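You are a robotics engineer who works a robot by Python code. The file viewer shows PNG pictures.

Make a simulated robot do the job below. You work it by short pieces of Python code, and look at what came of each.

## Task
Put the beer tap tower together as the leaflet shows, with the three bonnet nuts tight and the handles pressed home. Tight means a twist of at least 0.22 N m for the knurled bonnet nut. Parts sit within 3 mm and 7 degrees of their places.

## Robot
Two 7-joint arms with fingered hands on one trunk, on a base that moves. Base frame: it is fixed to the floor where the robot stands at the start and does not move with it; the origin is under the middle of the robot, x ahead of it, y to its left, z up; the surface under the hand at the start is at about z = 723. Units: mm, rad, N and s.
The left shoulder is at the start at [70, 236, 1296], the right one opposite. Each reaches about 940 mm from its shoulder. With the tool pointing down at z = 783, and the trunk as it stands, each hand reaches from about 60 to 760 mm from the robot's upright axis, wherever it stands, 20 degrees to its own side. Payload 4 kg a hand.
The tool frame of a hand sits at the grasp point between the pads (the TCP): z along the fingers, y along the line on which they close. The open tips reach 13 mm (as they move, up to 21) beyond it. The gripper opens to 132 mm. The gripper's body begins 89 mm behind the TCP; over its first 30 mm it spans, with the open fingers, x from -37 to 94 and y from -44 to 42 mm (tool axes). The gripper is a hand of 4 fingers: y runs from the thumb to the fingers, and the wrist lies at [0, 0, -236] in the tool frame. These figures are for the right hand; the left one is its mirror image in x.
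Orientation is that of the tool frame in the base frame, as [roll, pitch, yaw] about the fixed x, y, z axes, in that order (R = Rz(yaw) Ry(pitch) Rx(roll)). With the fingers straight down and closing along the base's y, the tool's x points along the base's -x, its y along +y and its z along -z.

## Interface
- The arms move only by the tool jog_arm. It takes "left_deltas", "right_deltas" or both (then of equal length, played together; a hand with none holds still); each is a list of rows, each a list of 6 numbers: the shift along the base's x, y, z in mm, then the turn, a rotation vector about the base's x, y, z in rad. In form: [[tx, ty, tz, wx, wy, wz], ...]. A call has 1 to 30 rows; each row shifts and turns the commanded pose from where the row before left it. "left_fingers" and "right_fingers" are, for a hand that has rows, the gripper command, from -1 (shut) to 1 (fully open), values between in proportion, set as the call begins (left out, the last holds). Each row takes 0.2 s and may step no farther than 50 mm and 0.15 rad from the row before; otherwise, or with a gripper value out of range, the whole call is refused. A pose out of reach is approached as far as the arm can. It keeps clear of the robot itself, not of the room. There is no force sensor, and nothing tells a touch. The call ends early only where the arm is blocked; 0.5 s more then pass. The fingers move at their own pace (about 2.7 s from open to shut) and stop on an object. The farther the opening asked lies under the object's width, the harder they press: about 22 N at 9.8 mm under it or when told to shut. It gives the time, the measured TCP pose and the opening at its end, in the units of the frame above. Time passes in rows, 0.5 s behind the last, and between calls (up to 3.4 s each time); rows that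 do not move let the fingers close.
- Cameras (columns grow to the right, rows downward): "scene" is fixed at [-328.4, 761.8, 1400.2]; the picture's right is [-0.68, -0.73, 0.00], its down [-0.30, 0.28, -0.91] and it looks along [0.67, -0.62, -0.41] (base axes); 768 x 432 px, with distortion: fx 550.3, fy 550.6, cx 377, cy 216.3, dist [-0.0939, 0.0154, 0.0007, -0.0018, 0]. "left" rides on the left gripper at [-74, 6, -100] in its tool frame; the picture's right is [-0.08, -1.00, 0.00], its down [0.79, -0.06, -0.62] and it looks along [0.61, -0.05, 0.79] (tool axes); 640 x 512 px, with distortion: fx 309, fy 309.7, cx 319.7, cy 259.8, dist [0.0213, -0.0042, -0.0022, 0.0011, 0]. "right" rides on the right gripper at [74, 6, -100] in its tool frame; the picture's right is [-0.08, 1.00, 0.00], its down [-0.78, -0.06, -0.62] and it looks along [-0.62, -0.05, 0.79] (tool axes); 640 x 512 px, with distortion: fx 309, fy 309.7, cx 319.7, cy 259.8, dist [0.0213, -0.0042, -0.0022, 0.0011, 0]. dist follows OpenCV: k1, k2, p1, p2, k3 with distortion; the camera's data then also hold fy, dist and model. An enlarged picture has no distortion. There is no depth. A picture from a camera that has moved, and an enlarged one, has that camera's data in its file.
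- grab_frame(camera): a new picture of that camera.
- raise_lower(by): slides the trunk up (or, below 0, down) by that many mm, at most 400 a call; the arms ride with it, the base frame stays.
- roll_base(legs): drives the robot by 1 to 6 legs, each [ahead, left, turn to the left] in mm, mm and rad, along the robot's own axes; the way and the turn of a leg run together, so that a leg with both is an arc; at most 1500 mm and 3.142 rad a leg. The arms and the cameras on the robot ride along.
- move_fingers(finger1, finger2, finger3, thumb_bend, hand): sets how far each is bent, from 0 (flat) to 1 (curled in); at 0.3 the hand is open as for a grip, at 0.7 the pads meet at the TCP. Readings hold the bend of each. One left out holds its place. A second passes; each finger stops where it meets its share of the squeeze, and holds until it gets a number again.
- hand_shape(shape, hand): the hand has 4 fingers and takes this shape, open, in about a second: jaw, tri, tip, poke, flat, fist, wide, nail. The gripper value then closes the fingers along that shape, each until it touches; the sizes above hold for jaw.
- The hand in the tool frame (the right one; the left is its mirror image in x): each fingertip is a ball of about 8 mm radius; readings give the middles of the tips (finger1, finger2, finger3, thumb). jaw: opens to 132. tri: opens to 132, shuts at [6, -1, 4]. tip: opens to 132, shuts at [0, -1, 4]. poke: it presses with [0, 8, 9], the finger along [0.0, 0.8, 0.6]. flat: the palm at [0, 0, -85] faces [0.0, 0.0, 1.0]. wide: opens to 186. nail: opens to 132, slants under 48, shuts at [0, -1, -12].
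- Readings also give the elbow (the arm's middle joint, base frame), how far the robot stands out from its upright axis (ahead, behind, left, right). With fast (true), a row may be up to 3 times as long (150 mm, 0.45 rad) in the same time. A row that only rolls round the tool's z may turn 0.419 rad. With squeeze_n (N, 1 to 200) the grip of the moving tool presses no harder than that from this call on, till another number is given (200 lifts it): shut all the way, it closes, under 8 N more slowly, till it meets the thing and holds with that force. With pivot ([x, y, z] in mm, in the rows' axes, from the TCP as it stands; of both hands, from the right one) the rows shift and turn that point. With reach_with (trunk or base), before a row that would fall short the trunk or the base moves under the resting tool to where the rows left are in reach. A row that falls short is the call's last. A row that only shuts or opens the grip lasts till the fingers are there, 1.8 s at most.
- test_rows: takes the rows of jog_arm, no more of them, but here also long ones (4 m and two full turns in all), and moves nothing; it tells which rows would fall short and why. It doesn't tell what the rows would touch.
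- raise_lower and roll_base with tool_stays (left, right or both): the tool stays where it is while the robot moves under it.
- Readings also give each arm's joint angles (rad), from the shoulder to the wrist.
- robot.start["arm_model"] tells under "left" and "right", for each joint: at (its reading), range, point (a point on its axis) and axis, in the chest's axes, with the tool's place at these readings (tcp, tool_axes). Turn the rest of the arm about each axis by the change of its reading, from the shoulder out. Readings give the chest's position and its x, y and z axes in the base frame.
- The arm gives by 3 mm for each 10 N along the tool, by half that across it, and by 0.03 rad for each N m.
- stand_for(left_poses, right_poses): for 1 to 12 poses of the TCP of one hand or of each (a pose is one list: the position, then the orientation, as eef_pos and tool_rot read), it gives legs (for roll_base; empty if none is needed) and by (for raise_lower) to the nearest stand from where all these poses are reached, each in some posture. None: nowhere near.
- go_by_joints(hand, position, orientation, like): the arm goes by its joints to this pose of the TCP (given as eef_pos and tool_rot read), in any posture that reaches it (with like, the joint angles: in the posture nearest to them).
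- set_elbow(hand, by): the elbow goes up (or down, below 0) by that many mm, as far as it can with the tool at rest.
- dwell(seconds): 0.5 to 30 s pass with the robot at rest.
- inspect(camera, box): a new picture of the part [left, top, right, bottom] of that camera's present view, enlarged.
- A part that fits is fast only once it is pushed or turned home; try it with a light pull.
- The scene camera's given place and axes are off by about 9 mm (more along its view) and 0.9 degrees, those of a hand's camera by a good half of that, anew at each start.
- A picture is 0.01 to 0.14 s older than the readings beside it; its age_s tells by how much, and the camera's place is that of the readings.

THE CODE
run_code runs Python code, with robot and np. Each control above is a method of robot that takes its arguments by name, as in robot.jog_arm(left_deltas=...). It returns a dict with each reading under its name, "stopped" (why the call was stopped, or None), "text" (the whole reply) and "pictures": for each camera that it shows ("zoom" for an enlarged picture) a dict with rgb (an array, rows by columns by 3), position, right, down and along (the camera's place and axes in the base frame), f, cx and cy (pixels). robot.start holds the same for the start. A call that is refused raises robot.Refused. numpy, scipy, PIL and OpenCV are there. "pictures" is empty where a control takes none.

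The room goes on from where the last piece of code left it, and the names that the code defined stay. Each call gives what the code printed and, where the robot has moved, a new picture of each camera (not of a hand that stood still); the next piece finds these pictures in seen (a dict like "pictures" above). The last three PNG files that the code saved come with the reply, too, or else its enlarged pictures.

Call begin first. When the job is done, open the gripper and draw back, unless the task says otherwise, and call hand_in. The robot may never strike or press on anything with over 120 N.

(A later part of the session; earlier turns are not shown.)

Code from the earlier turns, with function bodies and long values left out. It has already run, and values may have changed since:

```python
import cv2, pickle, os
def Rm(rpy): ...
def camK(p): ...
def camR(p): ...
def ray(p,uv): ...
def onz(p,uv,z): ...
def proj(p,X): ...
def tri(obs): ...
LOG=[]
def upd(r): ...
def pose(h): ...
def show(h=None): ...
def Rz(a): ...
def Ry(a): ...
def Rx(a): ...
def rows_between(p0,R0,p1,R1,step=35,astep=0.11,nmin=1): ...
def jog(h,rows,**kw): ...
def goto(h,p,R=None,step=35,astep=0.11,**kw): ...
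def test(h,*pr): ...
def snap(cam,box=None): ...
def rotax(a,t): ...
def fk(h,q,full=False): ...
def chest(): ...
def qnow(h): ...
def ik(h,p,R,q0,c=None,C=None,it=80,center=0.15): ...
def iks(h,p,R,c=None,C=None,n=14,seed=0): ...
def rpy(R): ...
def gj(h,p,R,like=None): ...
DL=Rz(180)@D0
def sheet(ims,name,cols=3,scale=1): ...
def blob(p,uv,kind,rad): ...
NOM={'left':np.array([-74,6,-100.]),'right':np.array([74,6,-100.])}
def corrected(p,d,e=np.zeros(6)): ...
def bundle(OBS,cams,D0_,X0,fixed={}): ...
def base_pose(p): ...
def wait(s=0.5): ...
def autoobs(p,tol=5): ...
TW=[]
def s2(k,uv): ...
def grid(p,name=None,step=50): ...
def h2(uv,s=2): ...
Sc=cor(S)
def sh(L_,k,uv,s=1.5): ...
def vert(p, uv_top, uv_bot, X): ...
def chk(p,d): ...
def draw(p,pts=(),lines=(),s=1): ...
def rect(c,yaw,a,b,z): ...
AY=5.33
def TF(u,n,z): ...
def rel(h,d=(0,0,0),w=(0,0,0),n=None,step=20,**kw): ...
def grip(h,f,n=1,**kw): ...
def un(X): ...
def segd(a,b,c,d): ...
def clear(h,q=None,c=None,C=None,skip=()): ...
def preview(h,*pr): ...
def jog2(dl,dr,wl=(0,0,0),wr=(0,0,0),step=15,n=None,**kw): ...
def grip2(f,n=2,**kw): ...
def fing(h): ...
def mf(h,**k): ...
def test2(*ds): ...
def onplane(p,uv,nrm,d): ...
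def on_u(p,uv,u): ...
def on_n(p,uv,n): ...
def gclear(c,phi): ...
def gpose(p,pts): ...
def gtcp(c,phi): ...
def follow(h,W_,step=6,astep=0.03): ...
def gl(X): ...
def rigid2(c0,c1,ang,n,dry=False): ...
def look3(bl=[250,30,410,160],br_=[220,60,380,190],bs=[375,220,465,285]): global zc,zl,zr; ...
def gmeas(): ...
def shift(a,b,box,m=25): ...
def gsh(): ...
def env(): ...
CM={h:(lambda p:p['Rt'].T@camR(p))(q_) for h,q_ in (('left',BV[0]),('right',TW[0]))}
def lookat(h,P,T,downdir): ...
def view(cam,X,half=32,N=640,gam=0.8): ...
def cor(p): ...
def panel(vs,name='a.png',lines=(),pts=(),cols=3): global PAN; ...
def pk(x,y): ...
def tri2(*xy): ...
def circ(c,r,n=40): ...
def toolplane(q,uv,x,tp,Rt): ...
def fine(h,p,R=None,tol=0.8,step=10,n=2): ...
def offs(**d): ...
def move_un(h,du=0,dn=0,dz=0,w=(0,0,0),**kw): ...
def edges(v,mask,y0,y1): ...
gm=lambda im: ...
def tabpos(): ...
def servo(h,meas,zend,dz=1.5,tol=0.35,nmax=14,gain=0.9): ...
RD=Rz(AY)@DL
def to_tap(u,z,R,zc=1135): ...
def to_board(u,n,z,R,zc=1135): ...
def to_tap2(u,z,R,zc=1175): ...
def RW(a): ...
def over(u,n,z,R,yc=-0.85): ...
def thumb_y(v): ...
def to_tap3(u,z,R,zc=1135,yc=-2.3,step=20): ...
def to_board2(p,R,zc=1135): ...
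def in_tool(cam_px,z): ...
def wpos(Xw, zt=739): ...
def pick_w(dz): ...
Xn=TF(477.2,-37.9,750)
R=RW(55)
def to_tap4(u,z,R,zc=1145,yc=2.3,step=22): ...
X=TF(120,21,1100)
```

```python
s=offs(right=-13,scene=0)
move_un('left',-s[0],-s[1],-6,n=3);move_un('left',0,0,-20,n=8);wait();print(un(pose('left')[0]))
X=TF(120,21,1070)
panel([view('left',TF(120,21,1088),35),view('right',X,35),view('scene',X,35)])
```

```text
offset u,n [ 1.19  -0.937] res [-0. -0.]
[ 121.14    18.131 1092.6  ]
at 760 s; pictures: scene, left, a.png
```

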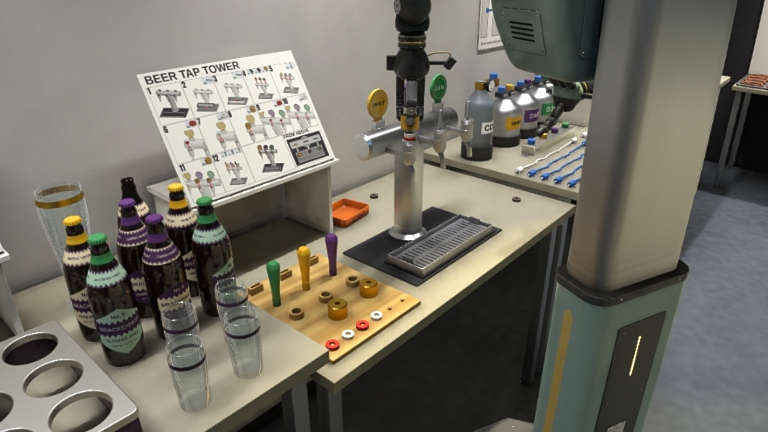

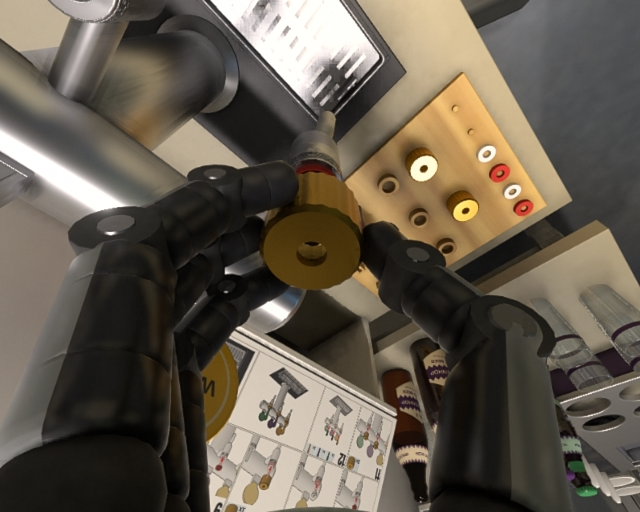

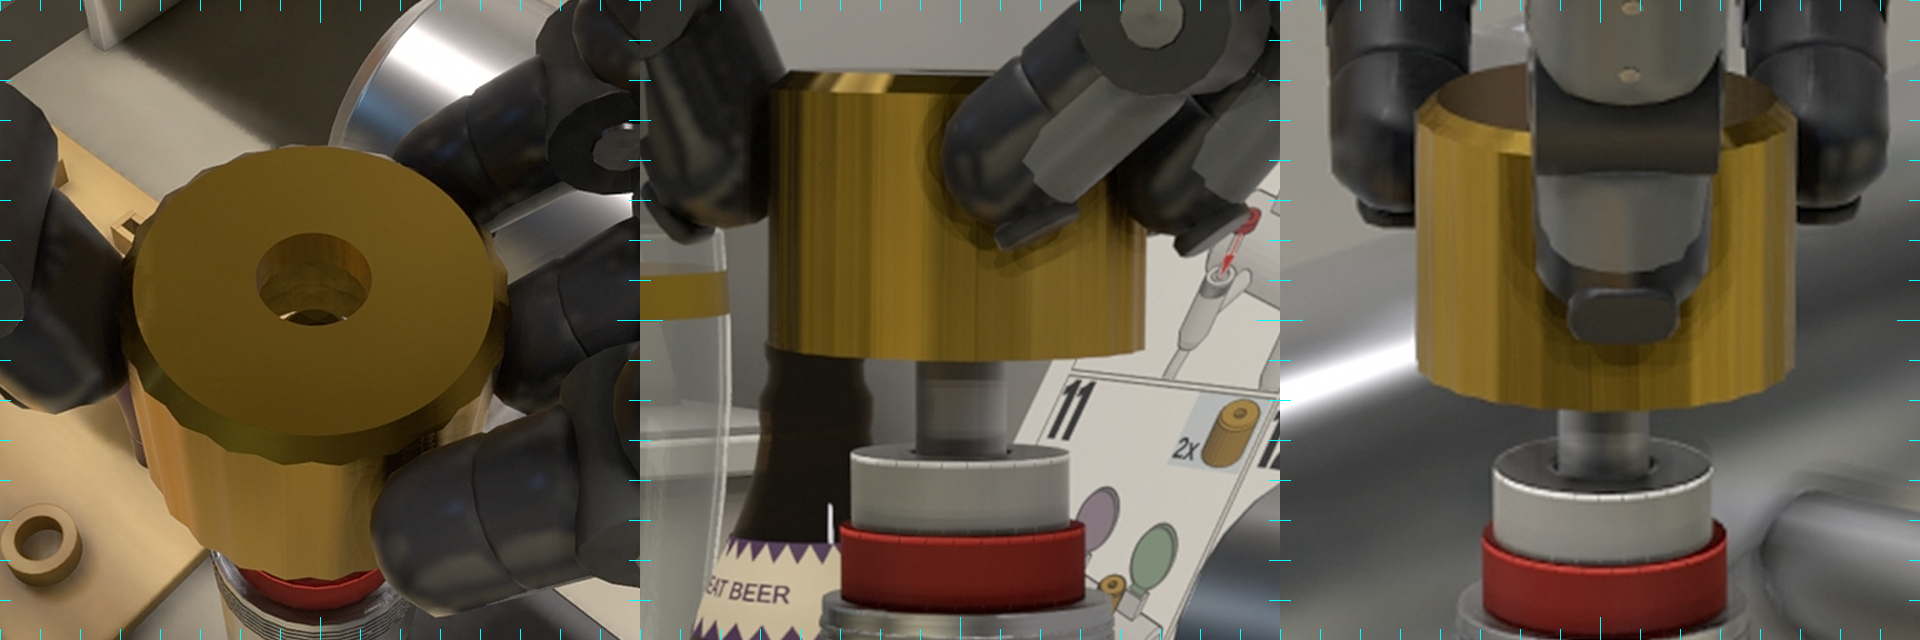

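```python
s=offs(right=-8,scene=3)
move_un('left',-s[0],-s[1],-3,n=3);move_un('left',0,0,-20,n=12);wait();print(un(pose('left')[0]));fing('left')
X=TF(120,21,1052)
panel([view('left',TF(120,21,1070),35),view('right',X,35),view('scene',X,35)])
```

```text
offset u,n [ 0.435 -0.76 ] res [-0.  0.]
[ 118.782   19.719 1069.9  ]
left jaw gap 29.5 bend [0.65, 0.58, 0.64, 0.61] tips [[-23.4, 17.3, 3.2], [-0.2, 27.4, 5.9], [23.3, 18.5, 4.4], [0.4, -24.4, 4.1]]
at 764 s; pictures: scene, left, a.png
```

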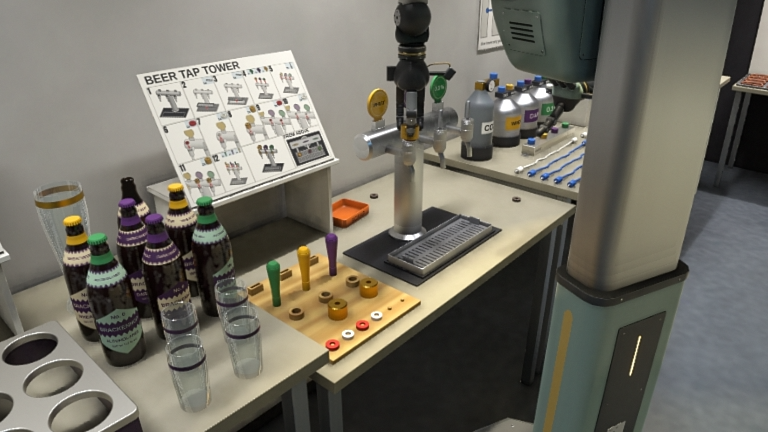

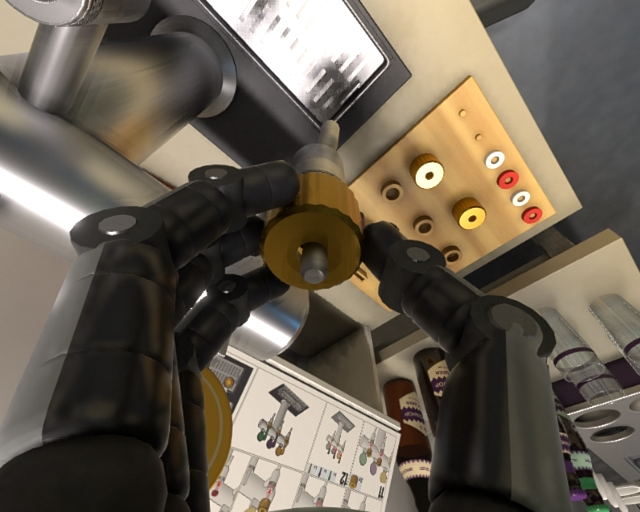

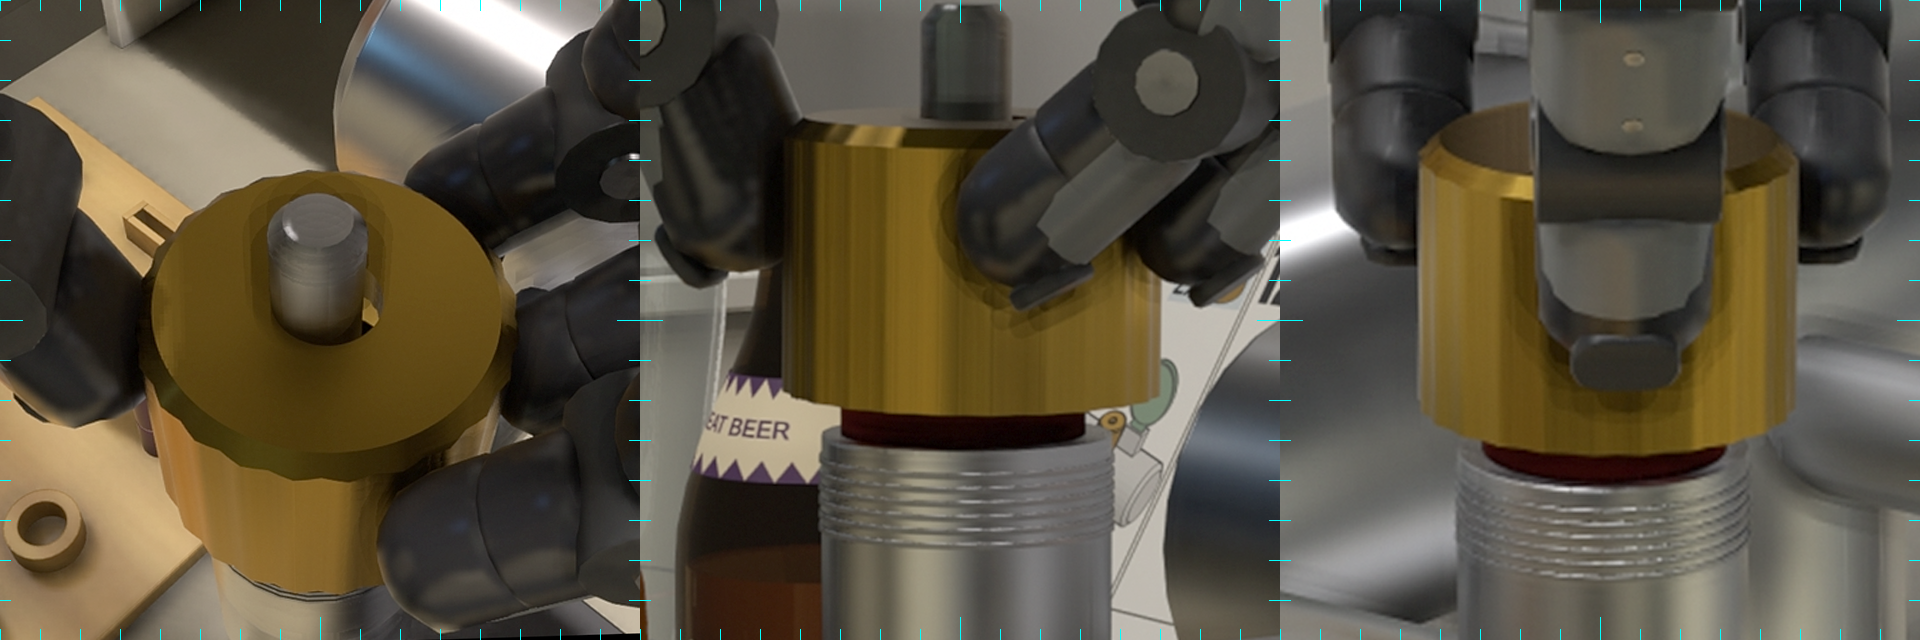

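```python
class Fix:
    # fixed close-up from a resting camera (same box and warp each time)
    def __init__(s,cam,X,half=35,N=640):
        s.cam,s.N=cam,N;X=np.array(X,float)
        if cam=='scene': full=Sc
        else:
            full=dict(TW[0]);tp,Rt=pose(cam);full['position']=tp+Rt@NOM[cam];full['right'],full['down'],full['along']=(Rt@CM[cam]).T;full['tcp'],full['Rt']=tp,Rt;full=cor(full)
        W,H=(768,432) if cam=='scene' else (640,512)
        d=X-full['position'];d/=np.linalg.norm(d);r=np.cross(d,[0,0,1.]);r/=np.linalg.norm(r);dn=np.cross(d,r)
        uv=proj(full,[X+half*(a*r+b*dn) for a in(-1,1) for b in(-1,1)])
        s.box=[max(0,np.floor(uv[:,0].min())-1),max(0,np.floor(uv[:,1].min())-1),min(W,np.ceil(uv[:,0].max())+2),min(H,np.ceil(uv[:,1].max())+2)]
        p=cor(snap(cam,s.box));LOG.pop()
        d=X-p['position'];D=np.linalg.norm(d);d/=D;r=np.cross(d,[0,0,1.]);r/=np.linalg.norm(r);dn=np.cross(d,r)
        s.v=dict(position=p['position'],right=r,down=dn,along=d,f=D*N/2/half,cx=N/2,cy=N/2,baked=True,cam=cam,X=X,s=N/2/half)
        s.H=camK(s.v)[0]@camR(s.v).T@camR(p)@np.linalg.inv(camK(p)[0])
    def __call__(s,gam=0.8):
        p=snap(s.cam,s.box);LOG.pop();v=dict(s.v)
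        v['rgb']=(255*(cv2.warpPerspective(p['rgb'],s.H,(s.N,s.N),flags=cv2.INTER_CUBIC)/255.)**gam).astype(np.uint8);return v
def nutmask(v):
    a=v['rgb'].astype(float);R_,G_,B_=a[...,0],a[...,1],a[...,2]
    return (G_-B_>0.42*G_)&(G_>0.5*R_)&(G_>35)
def nutedge(v):
    m=nutmask(v);ys=[]
    for x in range(290,360,3):
        c=np.convolve(m[:,x].astype(float),np.ones(9)/9,'same')>0.5;k=np.nonzero(c[250:])[0]
        if len(k): ys.append(k[-1]+250)
    y=np.median(ys);return round(float(v['X'][2]-(y-320)/v['s']),2)
FR=Fix('right',TF(120,21,1052));FS=Fix('scene',TF(120,21,1052))
s=offs(right=5,scene=6.5)
print(nutedge(FR()))
move_un('left',-s[0]*0.8,-s[1]*0.8,-2,n=2)
for i in range(6):
    move_un('left',0,0,-1.2,n=1);print(np.round(un(pose('left')[0]),1),nutedge(FR()))
panel([view('left',TF(120,21,1065),35),FR(),FS()])
```

```text
offset u,n [-1.102 -0.037] res [0. 0.]
1041.61
[ 120.4   20.  1067.7] 1038.66
[ 119.7   20.  1065.9] 1037.12
[ 119.7   19.3 1065.2] 1036.91
[ 120.8   19.8 1063.3] 1034.5
[ 120.5   19.2 1061.7] 1033.3
[ 120.7   18.8 1060.1] 1031.98
at 768 s; pictures: scene, left, a.png
```

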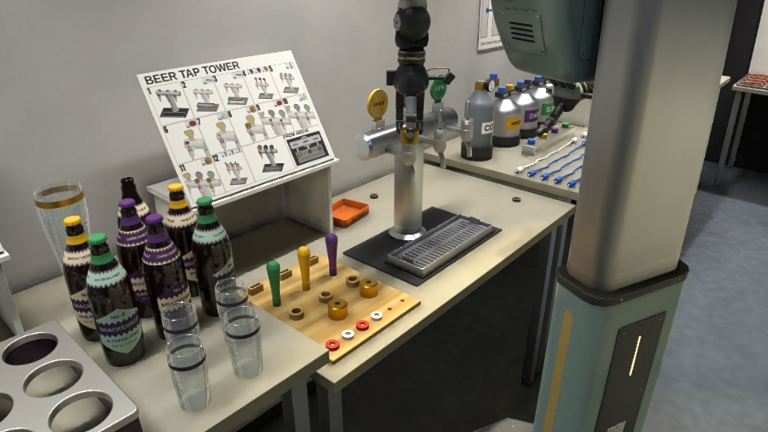

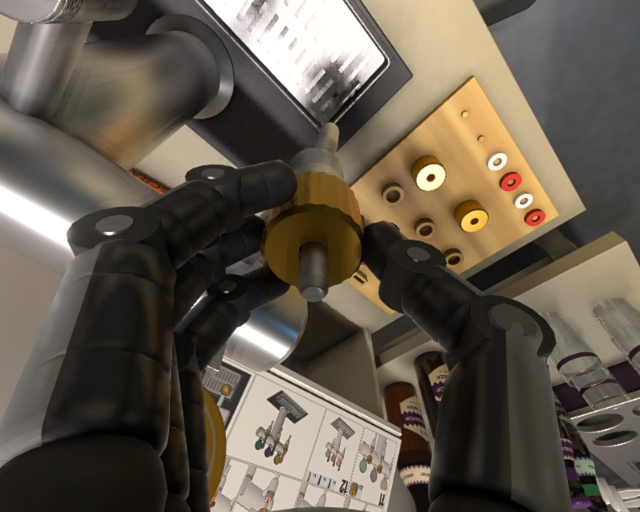

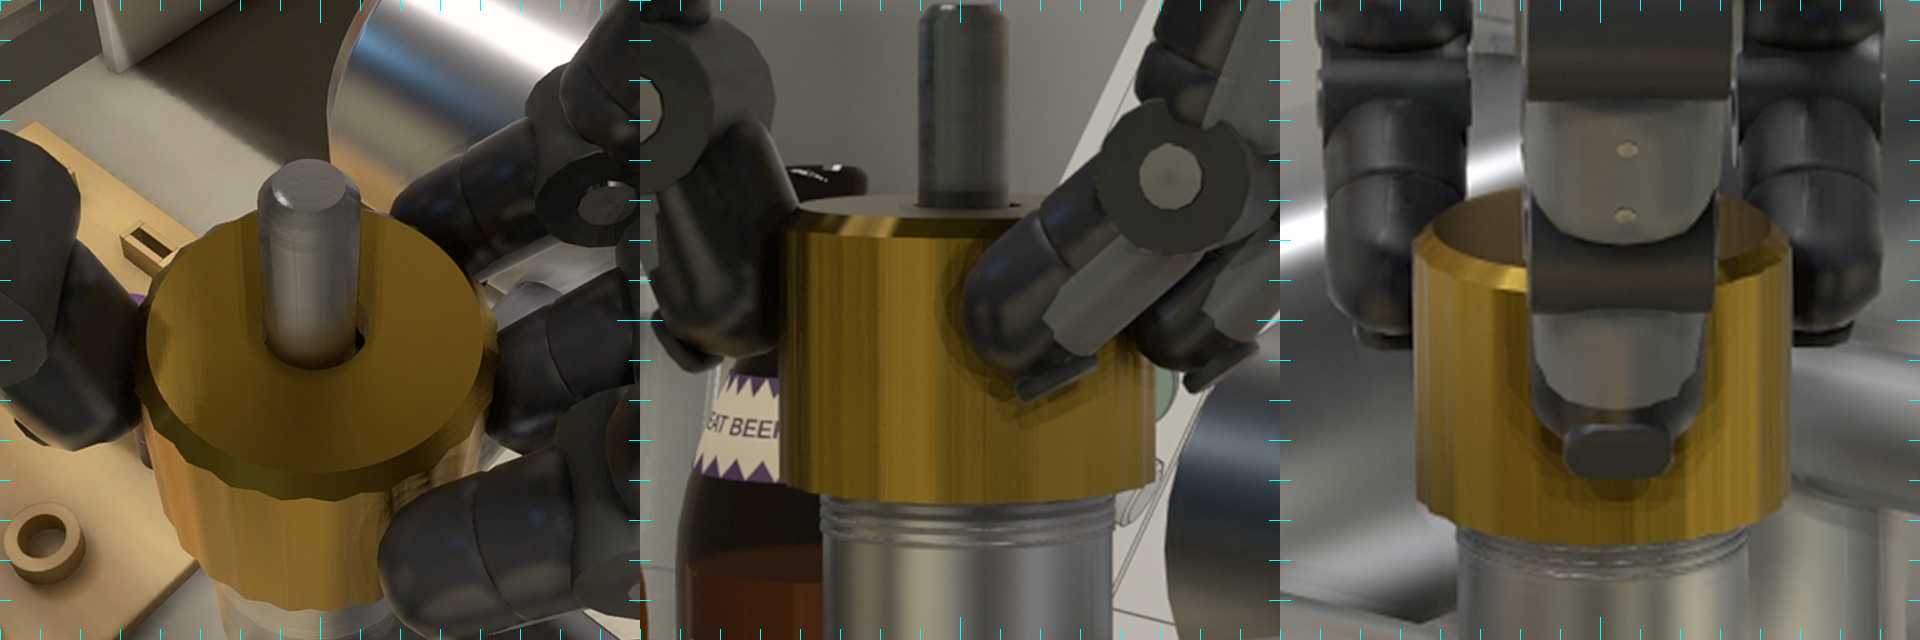

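```python
last=nutedge(FR());still=0
for i in range(7):
    move_un('left',0,0,-1.0,n=1);e=nutedge(FR());print(np.round(un(pose('left')[0]),1),e)
    still=still+1 if last-e<0.25 else 0;last=e
    if still>=2: break
fing('left')
panel([view('left',TF(120,21,1065),35),FR(),FS()])
```

```text
[ 120.6   18.9 1059.9] 1031.88
[ 119.9   18.6 1060.3] 1031.88
left jaw gap 29.9 bend [0.65, 0.58, 0.64, 0.61] tips [[-23.4, 17.3, 3.2], [-0.3, 27.8, 5.0], [23.3, 18.5, 4.4], [0.4, -24.4, 4.1]]
at 769 s; pictures: scene, a.png
```

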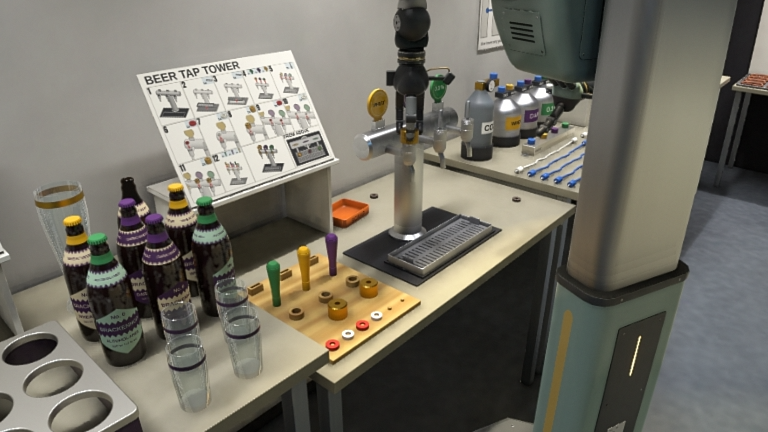

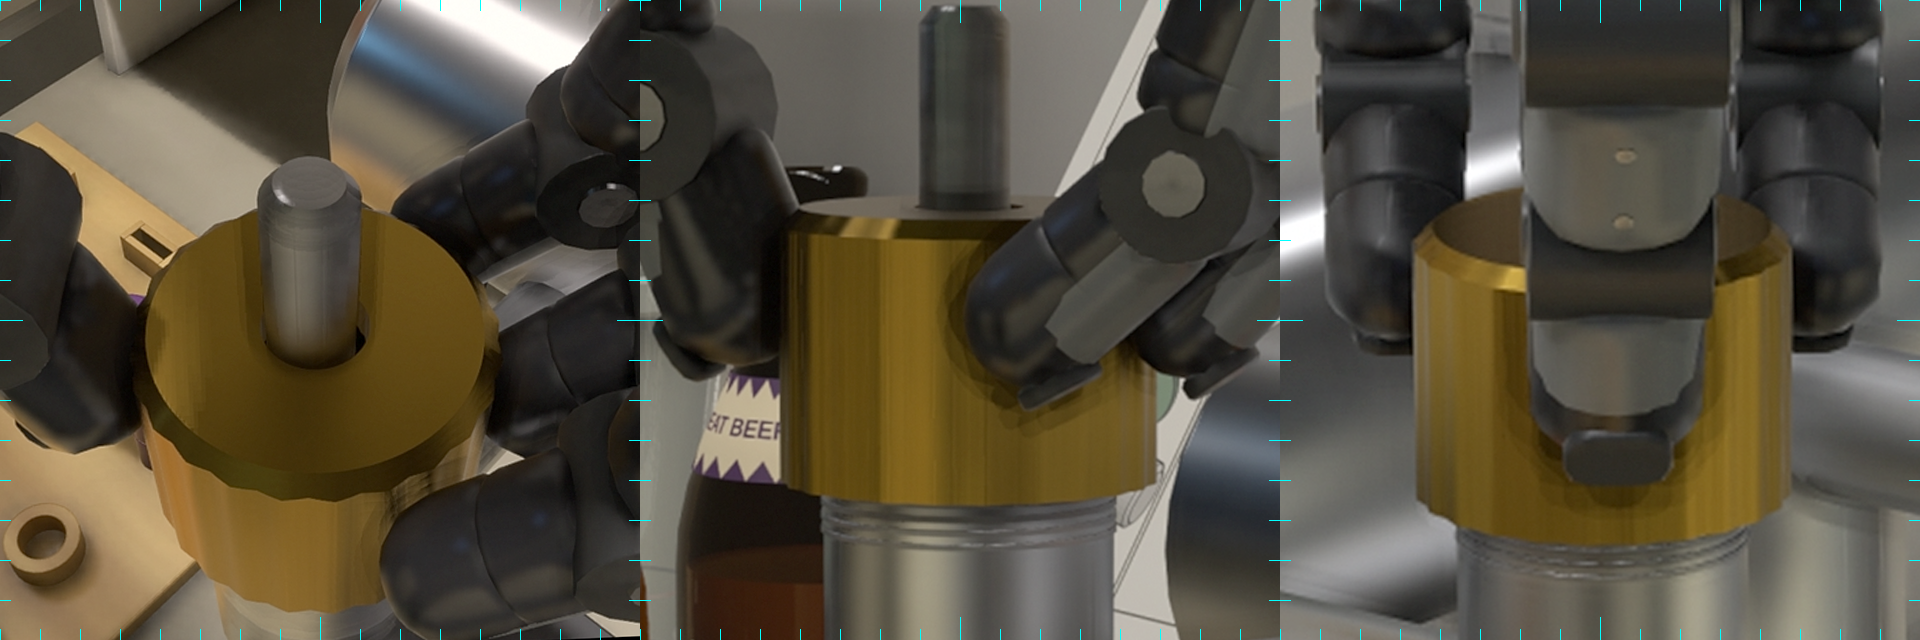

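```python
def turn(deg,dz=0,yc=2.3,xc=0,rate=6,**kw):
    p,R=pose('left');n=max(1,int(np.ceil(abs(deg)/rate)))
    piv=R[:,1]*yc+R[:,0]*xc
    return jog('left',[[0,0,dz/n,0,0,-np.radians(deg)/n]]*n,pivot=[float(x) for x in piv],**kw)
def yaw():
    R=pose('left')[1];M=R@DL.T;return round(float(AY-np.degrees(np.arctan2(M[1,0],M[0,0]))),1)
def nutcam():
    p=snap('left',[240,170,390,310]);LOG.pop();return p['rgb']
ims=[nutcam()];vs=[FR()]
for i in range(4):
    turn(15,dz=-0.1);v=FR();print(yaw(),np.round(un(pose('left')[0]),1),nutedge(v));fing('left');vs.append(v);ims.append(nutcam())
sheet([cv2.resize(i,(640,640)) for i in (ims[0],ims[2],ims[4])]+[vs[0]['rgb'],vs[2]['rgb'],vs[4]['rgb']],'a.png',3)
```

```text
-25.2 [ 120.3   19.2 1060.3] 1031.98
left jaw gap 29.9 bend [0.65, 0.58, 0.64, 0.61] tips [[-23.4, 17.3, 3.2], [-0.3, 27.8, 5.0], [23.3, 18.5, 4.4], [0.4, -24.4, 4.1]]
-10.3 [ 121.    20.1 1060.3] 1031.77
left jaw gap 29.9 bend [0.65, 0.58, 0.64, 0.61] tips [[-23.4, 17.3, 3.2], [-0.3, 27.8, 5.0], [23.3, 18.5, 4.4], [0.4, -24.4, 4.1]]
4.9 [ 121.1   21.1 1058.7] 1031.66
left jaw gap 29.8 bend [0.65, 0.58, 0.64, 0.61] tips [[-22.2, 18.0, 3.5], [-0.3, 27.8, 5.0], [23.3, 18.5, 4.4], [0.4, -24.4, 4.1]]
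19.9 [ 120.7   22.1 1061.3] 1031.66
left jaw gap 29.8 bend [0.65, 0.58, 0.64, 0.61] tips [[-22.2, 18.0, 3.5], [-0.3, 27.8, 5.0], [23.3, 18.5, 4.4], [0.4, -24.4, 4.1]]
at 773 s; pictures: scene, left, a.png
```

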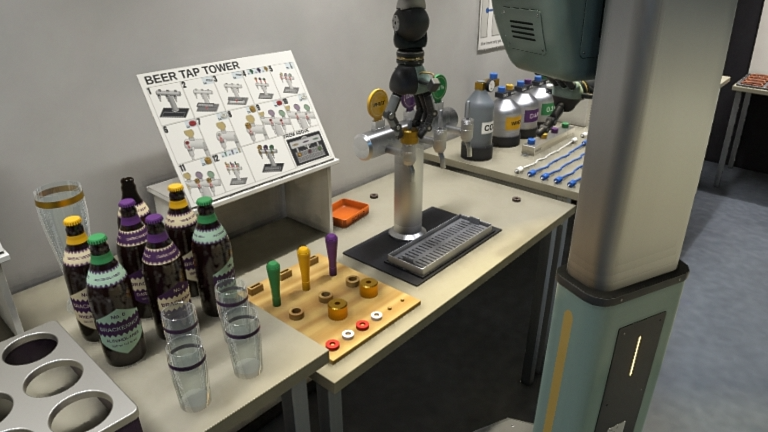

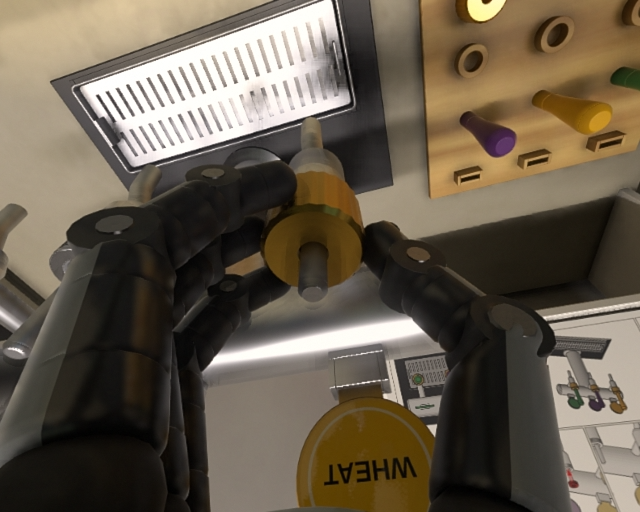

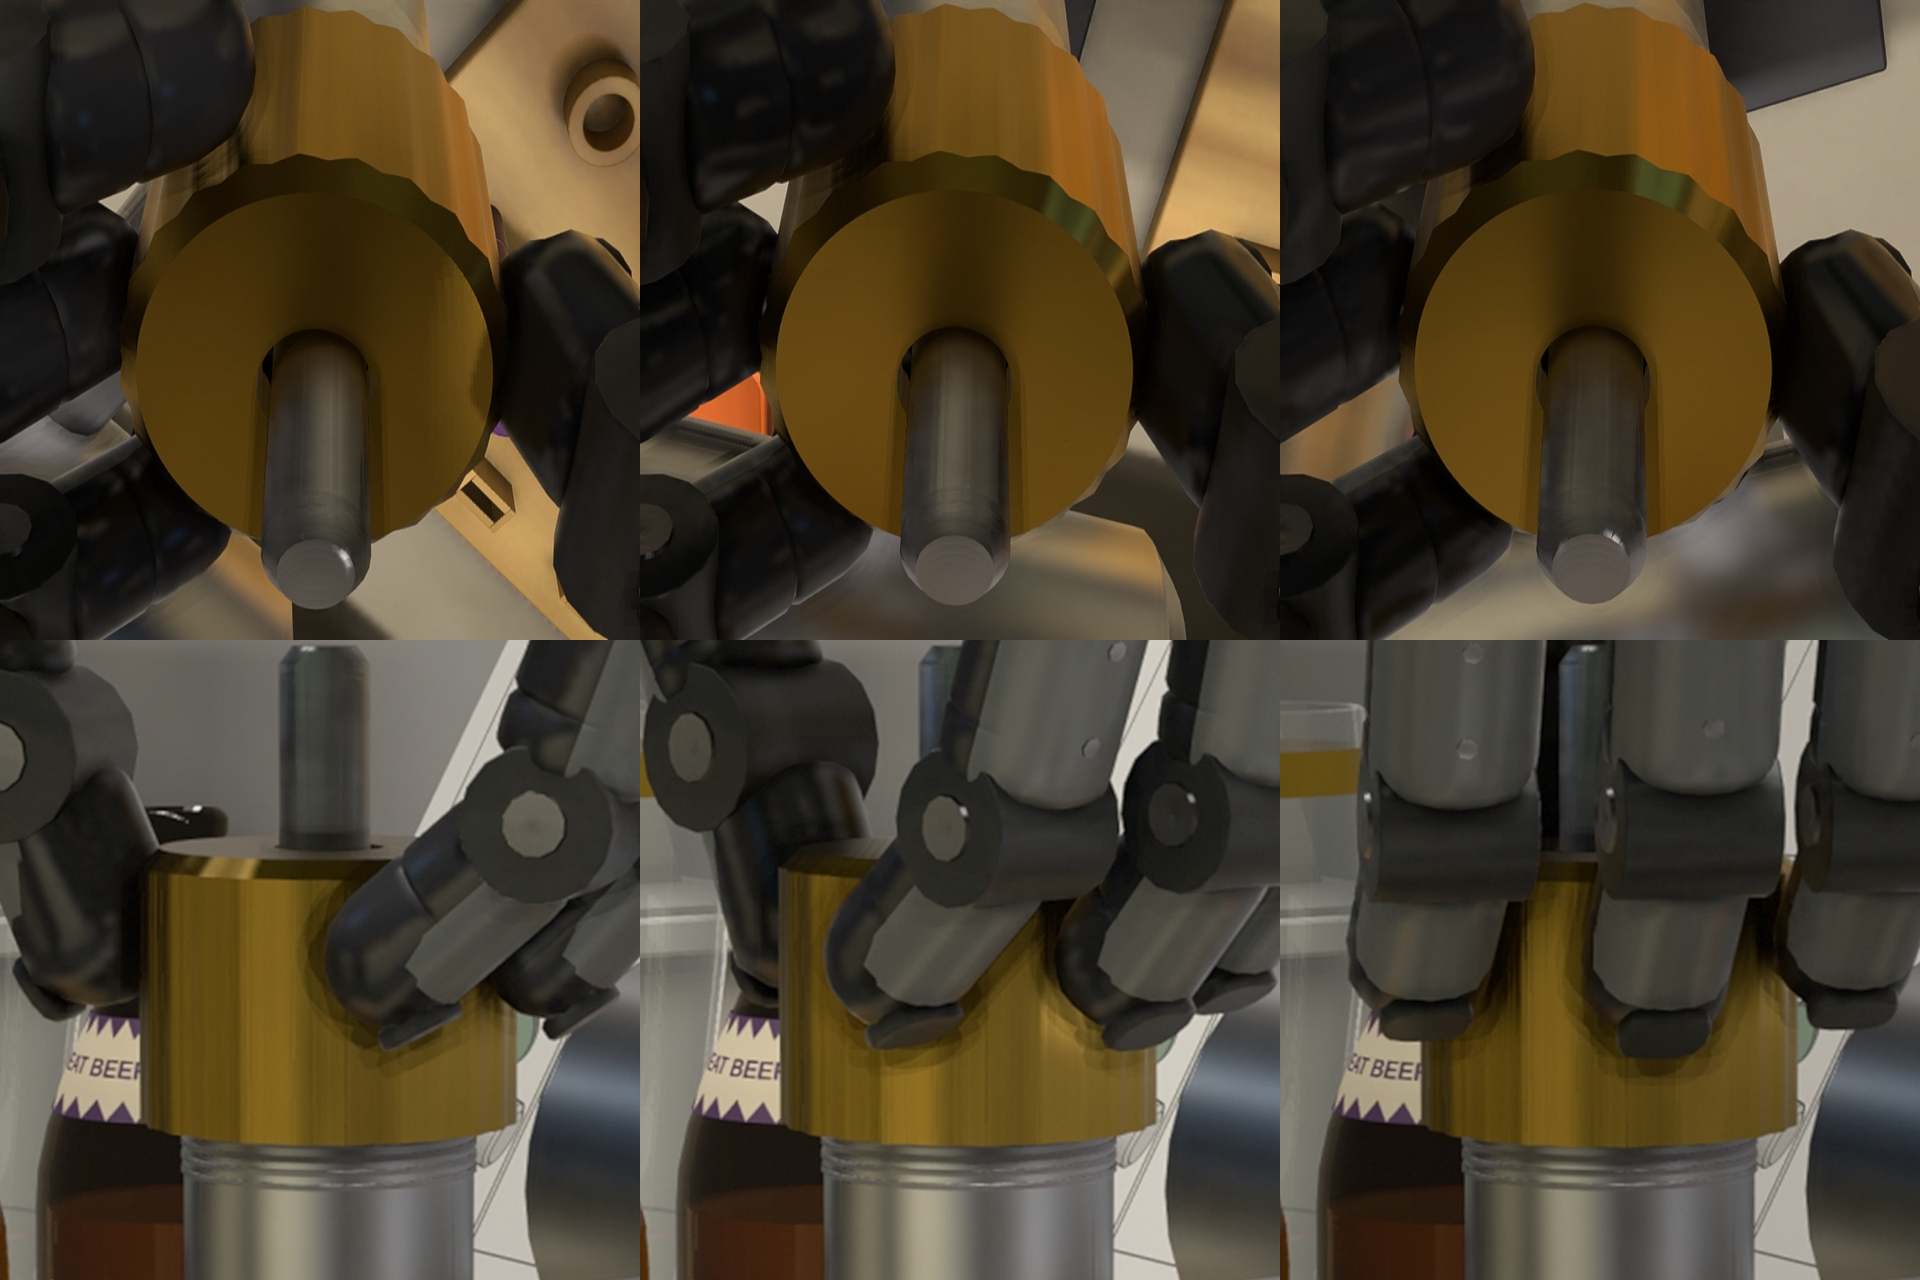

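```python
def flute(im):
    # phase (deg of nut angle) of the scallops on the near rim, seen by the hand's camera
    g=cv2.GaussianBlur(cv2.resize(im,(640,640))[...,0].astype(np.float32),(0,0),1.3)
    xs=np.arange(255,400);ys=[]
    for x in xs:
        y0=int(152+(x-315)**2/370.)
        d=g[y0-18:y0+17,x]-g[y0-16:y0+19,x];d=np.abs(d);k=int(np.argmax(d[1:-1]))+1
        ys.append(y0-17+k+0.5*(d[k-1]-d[k+1])/(d[k-1]-2*d[k]+d[k+1]-1e-6))
    ys=np.array(ys);th=np.degrees(np.arcsin((xs-315)/195.))
    best=None
    for per in (18.,):
        A=np.c_[np.ones(len(xs)),th,th**2,np.cos(2*np.pi*th/per),np.sin(2*np.pi*th/per)];w=np.ones(len(xs))
        for it in range(5):
            c=np.linalg.lstsq(A*w[:,None],ys*w,rcond=None)[0];r=ys-A@c;w=1/np.sqrt(1+(r/1.0)**2)
        return round(float(np.degrees(np.arctan2(-c[4],-c[3]))*per/360),1),round(float(np.hypot(c[3],c[4])),1),round(float(np.median(np.abs(r))),2)
print([flute(i) for i in ims])
ims=[nutcam()];vs=[FR()]
for i in range(4):
    turn(30,dz=-0.13);v=FR();ims.append(nutcam());print(yaw(),np.round(un(pose('left')[0]),1),nutedge(v),flute(ims[-1]),clear('left'));fing('left');vs.append(v)
sheet([cv2.resize(i,(640,640)) for i in (ims[0],ims[2],ims[4])]+[vs[0]['rgb'],vs[2]['rgb'],vs[4]['rgb']],'a.png',3)
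```

```text
[(-5.3, 2.6, 0.54), (-5.2, 2.6, 0.54), (-5.5, 2.6, 0.53), (-5.7, 2.6, 0.54), (-5.8, 2.6, 0.53)]
50.0 [ 120.5   21.5 1060.5] 1031.55 (-6.0, 2.6, 0.54) [(32, 'palm', 'badgeL'), (78, 'palm', 'tapL')]
left jaw gap 29.8 bend [0.65, 0.58, 0.64, 0.61] tips [[-22.2, 18.0, 3.5], [-0.3, 27.8, 5.0], [23.3, 18.5, 4.4], [0.4, -24.4, 4.1]]
79.8 [ 120.5   24.4 1059.6] 1031.55 (-5.9, 2.6, 0.56) [(32, 'palm', 'badgeL'), (79, 'palm', 'tapL')]
left jaw gap 29.5 bend [0.65, 0.58, 0.65, 0.61] tips [[-22.2, 18.0, 3.5], [-0.3, 27.8, 5.0], [23.3, 18.5, 4.4], [0.4, -24.4, 4.1]]
109.9 [ 119.4   23.  1059.8] 1031.44 (-5.9, 2.6, 0.49) [(32, 'palm', 'badgeL'), (56, 'cam', 'badgeL')]
left jaw gap 29.5 bend [0.65, 0.58, 0.65, 0.61] tips [[-22.2, 18.0, 3.5], [-0.3, 27.8, 5.0], [23.3, 18.5, 4.4], [0.4, -24.4, 4.1]]
139.7 [ 118.2   22.7 1059.4] 1031.44 (-6.2, 2.9, 0.38) [(31, 'cam', 'badgeL'), (34, 'palm', 'badgeL')]
left jaw gap 29.5 bend [0.65, 0.58, 0.65, 0.61] tips [[-22.2, 18.0, 3.5], [-0.3, 27.8, 5.0], [23.3, 18.5, 4.4], [0.4, -24.4, 4.1]]
at 778 s; pictures: scene, left, a.png
```

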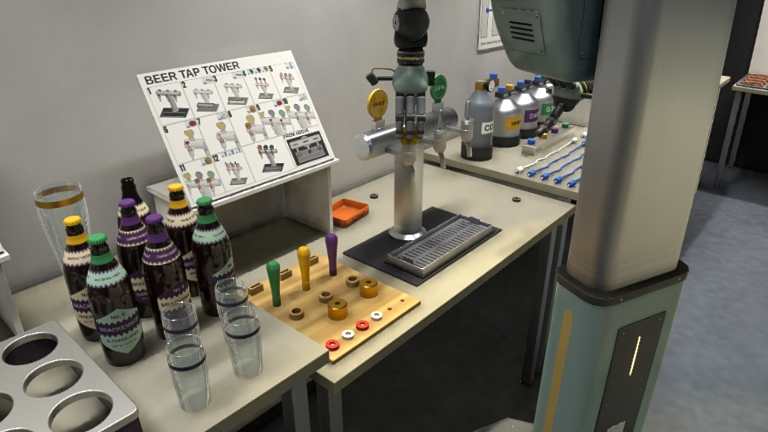

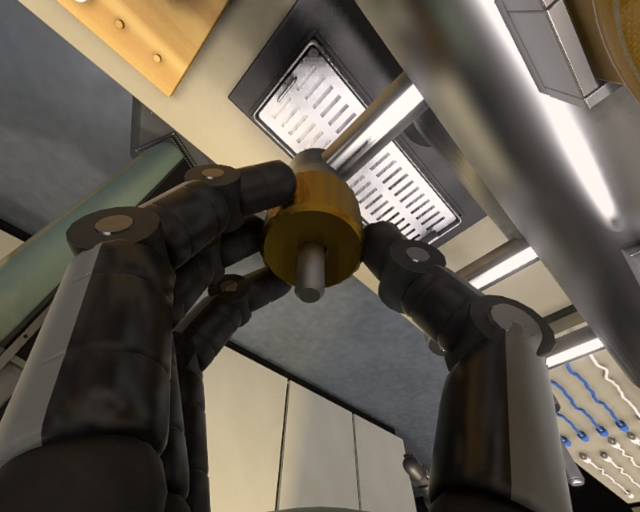

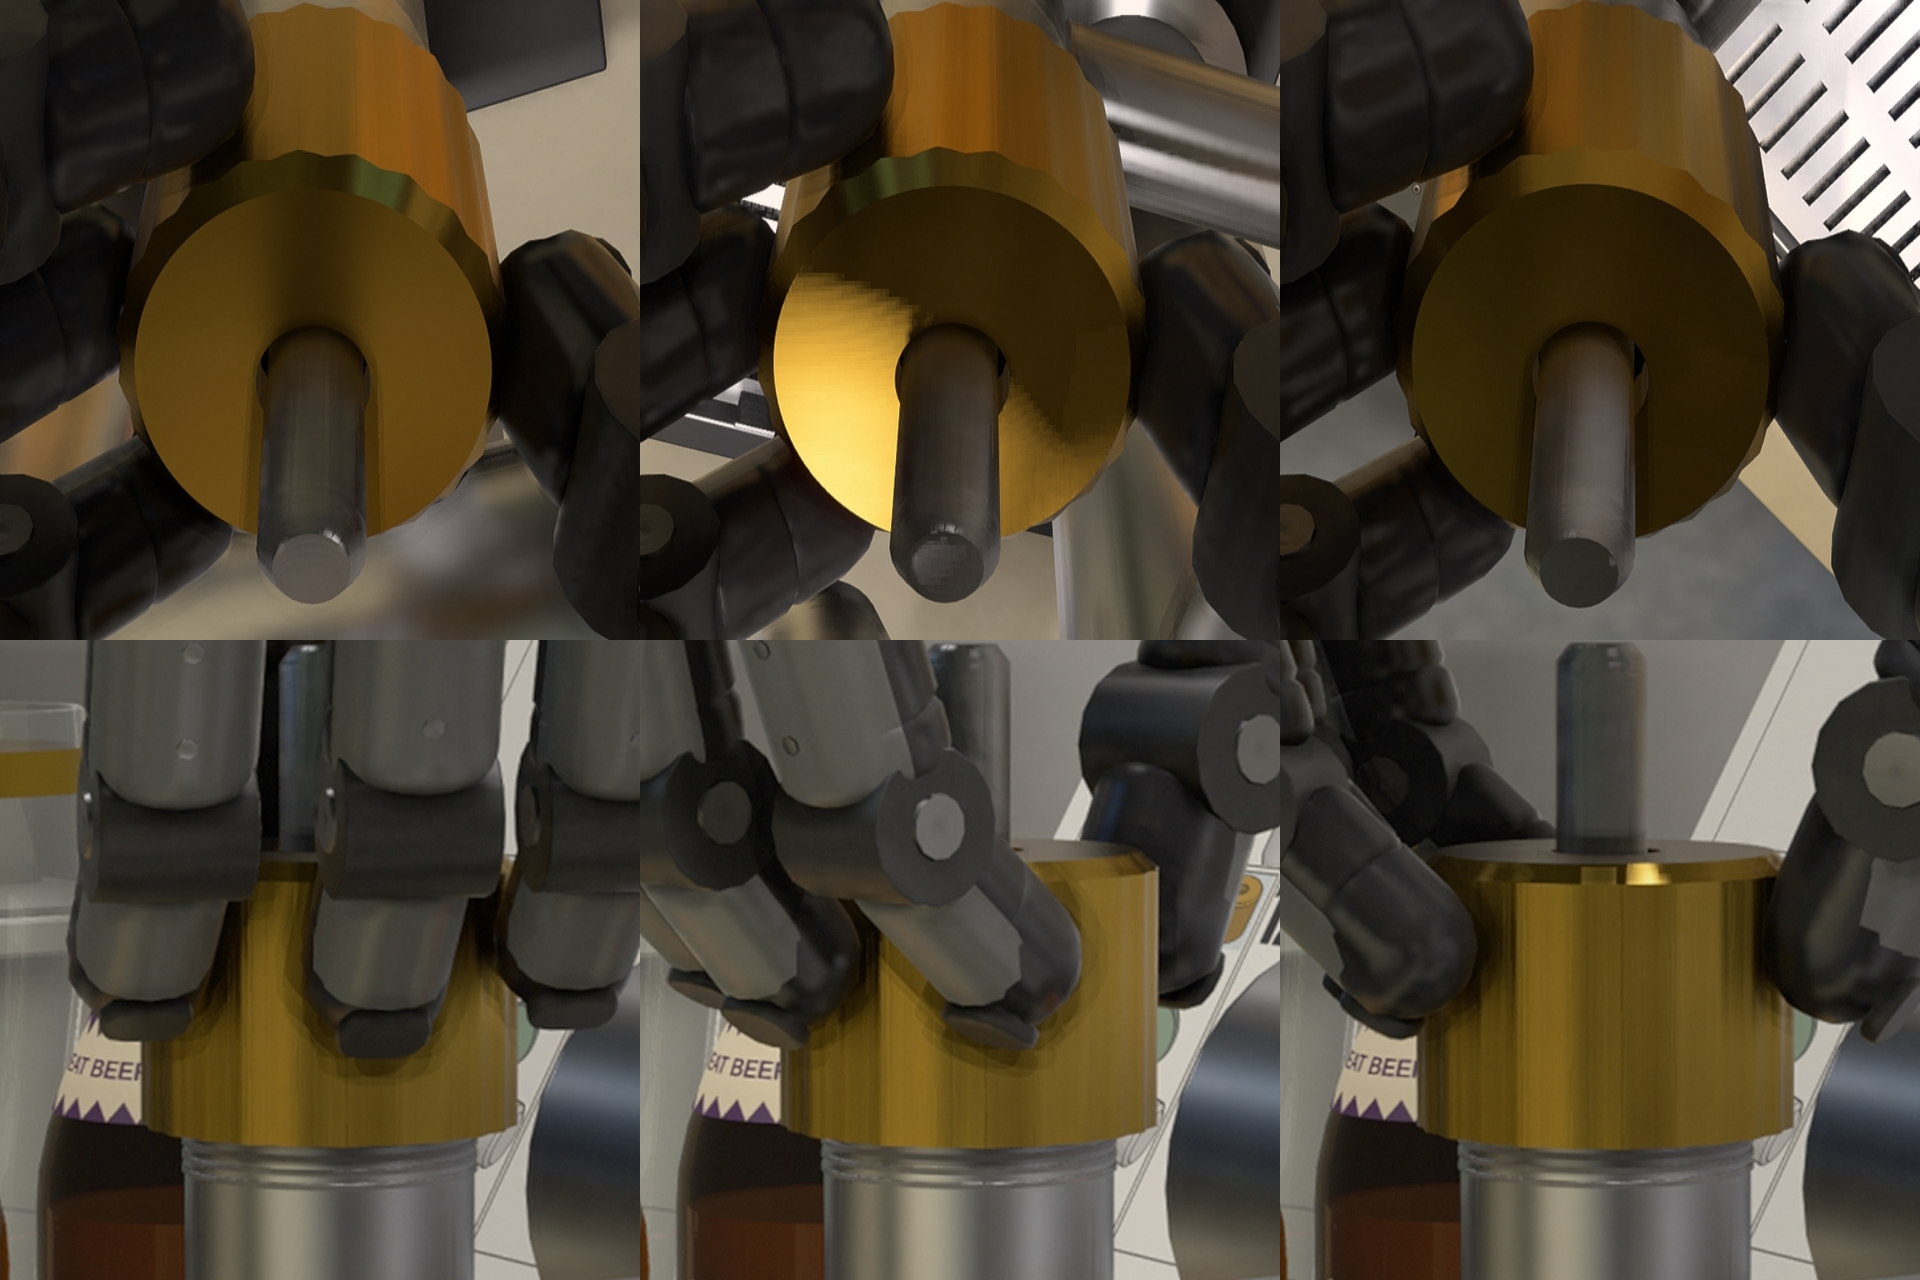

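```python
def rings(v):
    g=v['rgb'].astype(np.float32).mean(2)[:,200:440].mean(1);d=np.diff(cv2.GaussianBlur(g[:,None],(0,0),1.5)[:,0]);return d
def nutedge2(v):
    a=v['rgb'].astype(np.float32);c=((a[...,1]-a[...,2])/(a[...,1]+10))[:,260:385].mean(1)
    hi=np.median(c[440:480]);lo=np.median(c[580:620]);f=np.clip((c[470:600]-lo)/(hi-lo),0,1)
    return round(float(v['X'][2]-(470+f.sum()-320)/v['s']),2)
def rewind(deg=180,yc=2.3,sq=12):
    grip('left',-0.15,3)
    turn(-deg,yc=yc,rate=18);wait()
    grip('left',-0.35,2,squeeze_n=sq);grip('left',-1,3);wait();fing('left')
def stroke(steps=6,deg=30,dz=-0.12,push=0.8):
    global ims,vs
    if push: move_un('left',0,0,-push,n=1)
    ims=[nutcam()];vs=[FR()];print('start',yaw(),nutedge2(vs[0]),flute(ims[0]))
    for i in range(steps):
        r=turn(deg,dz=dz);v=FR();ims.append(nutcam());vs.append(v)
        f0,f1=flute(ims[-2])[0],flute(ims[-1])[0];d=(f1-f0+9)%18-9
        print(yaw(),np.round(un(pose('left')[0]),1),nutedge2(v),flute(ims[-1]),'tips x',[t[0] for t in r['left_fingertips']],r.get('stopped'))
        if abs(d)>2 or r.get('stopped'): print('SLIP?');break
    k=len(ims)-1
    sheet([cv2.resize(i,(640,640)) for i in (ims[0],ims[max(k-1,0)],ims[k])]+[vs[0]['rgb'],vs[max(k-1,0)]['rgb'],vs[k]['rgb']],'a.png',3)
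print([nutedge2(v) for v in vs])
move_un('left',0,0,1.5,n=1)
rewind()
stroke(steps=7,deg=25.5)
```

```text
[1031.56, 1031.53, 1031.48, 1031.3, 1031.34]
left gap 55.8 bend [0.53, 0.52, 0.53, 0.53] tips [[-22.7, 36.7, 4.7], [0.3, 36.8, 5.3], [22.7, 35.9, 5.4], [0.2, -37.5, 3.6]] pos [494.2, -108.5, 1061.4]
left gap 41.9 bend [0.57, 0.57, 0.57, 0.58] tips [[-23.0, 30.0, 5.1], [-0.4, 29.4, 5.6], [23.3, 29.0, 5.1], [0.3, -30.8, 3.2]] pos [491.5, -104.7, 1060.2]
left gap 29.5 bend [0.65, 0.57, 0.65, 0.6] tips [[-22.3, 15.1, 4.5], [0.0, 29.3, 5.3], [23.4, 16.8, 5.6], [-0.2, -27.3, 4.4]] pos [491.7, -104.9, 1060.2]
left jaw gap 29.3 bend [0.66, 0.58, 0.66, 0.6] tips [[-23.1, 15.2, 4.6], [-0.2, 28.1, 4.9], [23.6, 15.5, 4.7], [-0.2, -25.8, 3.2]]
start -40.2 1031.19 (-4.5, 2.7, 0.46)
-14.7 [ 120.8   21.7 1059. ] 1031.22 (-3.9, 2.7, 0.41) tips x [-23.1, -0.2, 23.6, -0.2] None
10.9 [ 120.8   19.3 1059.3] 1030.92 (-3.4, 2.7, 0.39) tips x [-23.1, -0.2, 23.6, -0.7] None
36.4 [ 120.3   22.6 1060. ] 1030.73 (-4.0, 2.7, 0.36) tips x [-23.1, -0.2, 23.6, -0.7] None
62.0 [ 118.6   22.  1059.4] 1030.73 (-4.5, 2.9, 0.36) tips x [-23.1, -0.2, 23.6, 0.4] None
87.3 [ 118.4   23.4 1059.5] 1030.54 (-4.4, 2.8, 0.4) tips x [-23.1, -0.2, 23.6, 0.4] None
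113.0 [ 118.    22.6 1059.6] 1030.41 (-4.4, 2.8, 0.52) tips x [-23.1, -0.2, 23.6, 0.4] None
138.6 [ 118.    22.5 1058.8] 1030.11 (-5.4, 2.5, 0.52) tips x [-23.1, -0.3, 23.6, -0.5] None
at 797 s; pictures: scene, a.png
```

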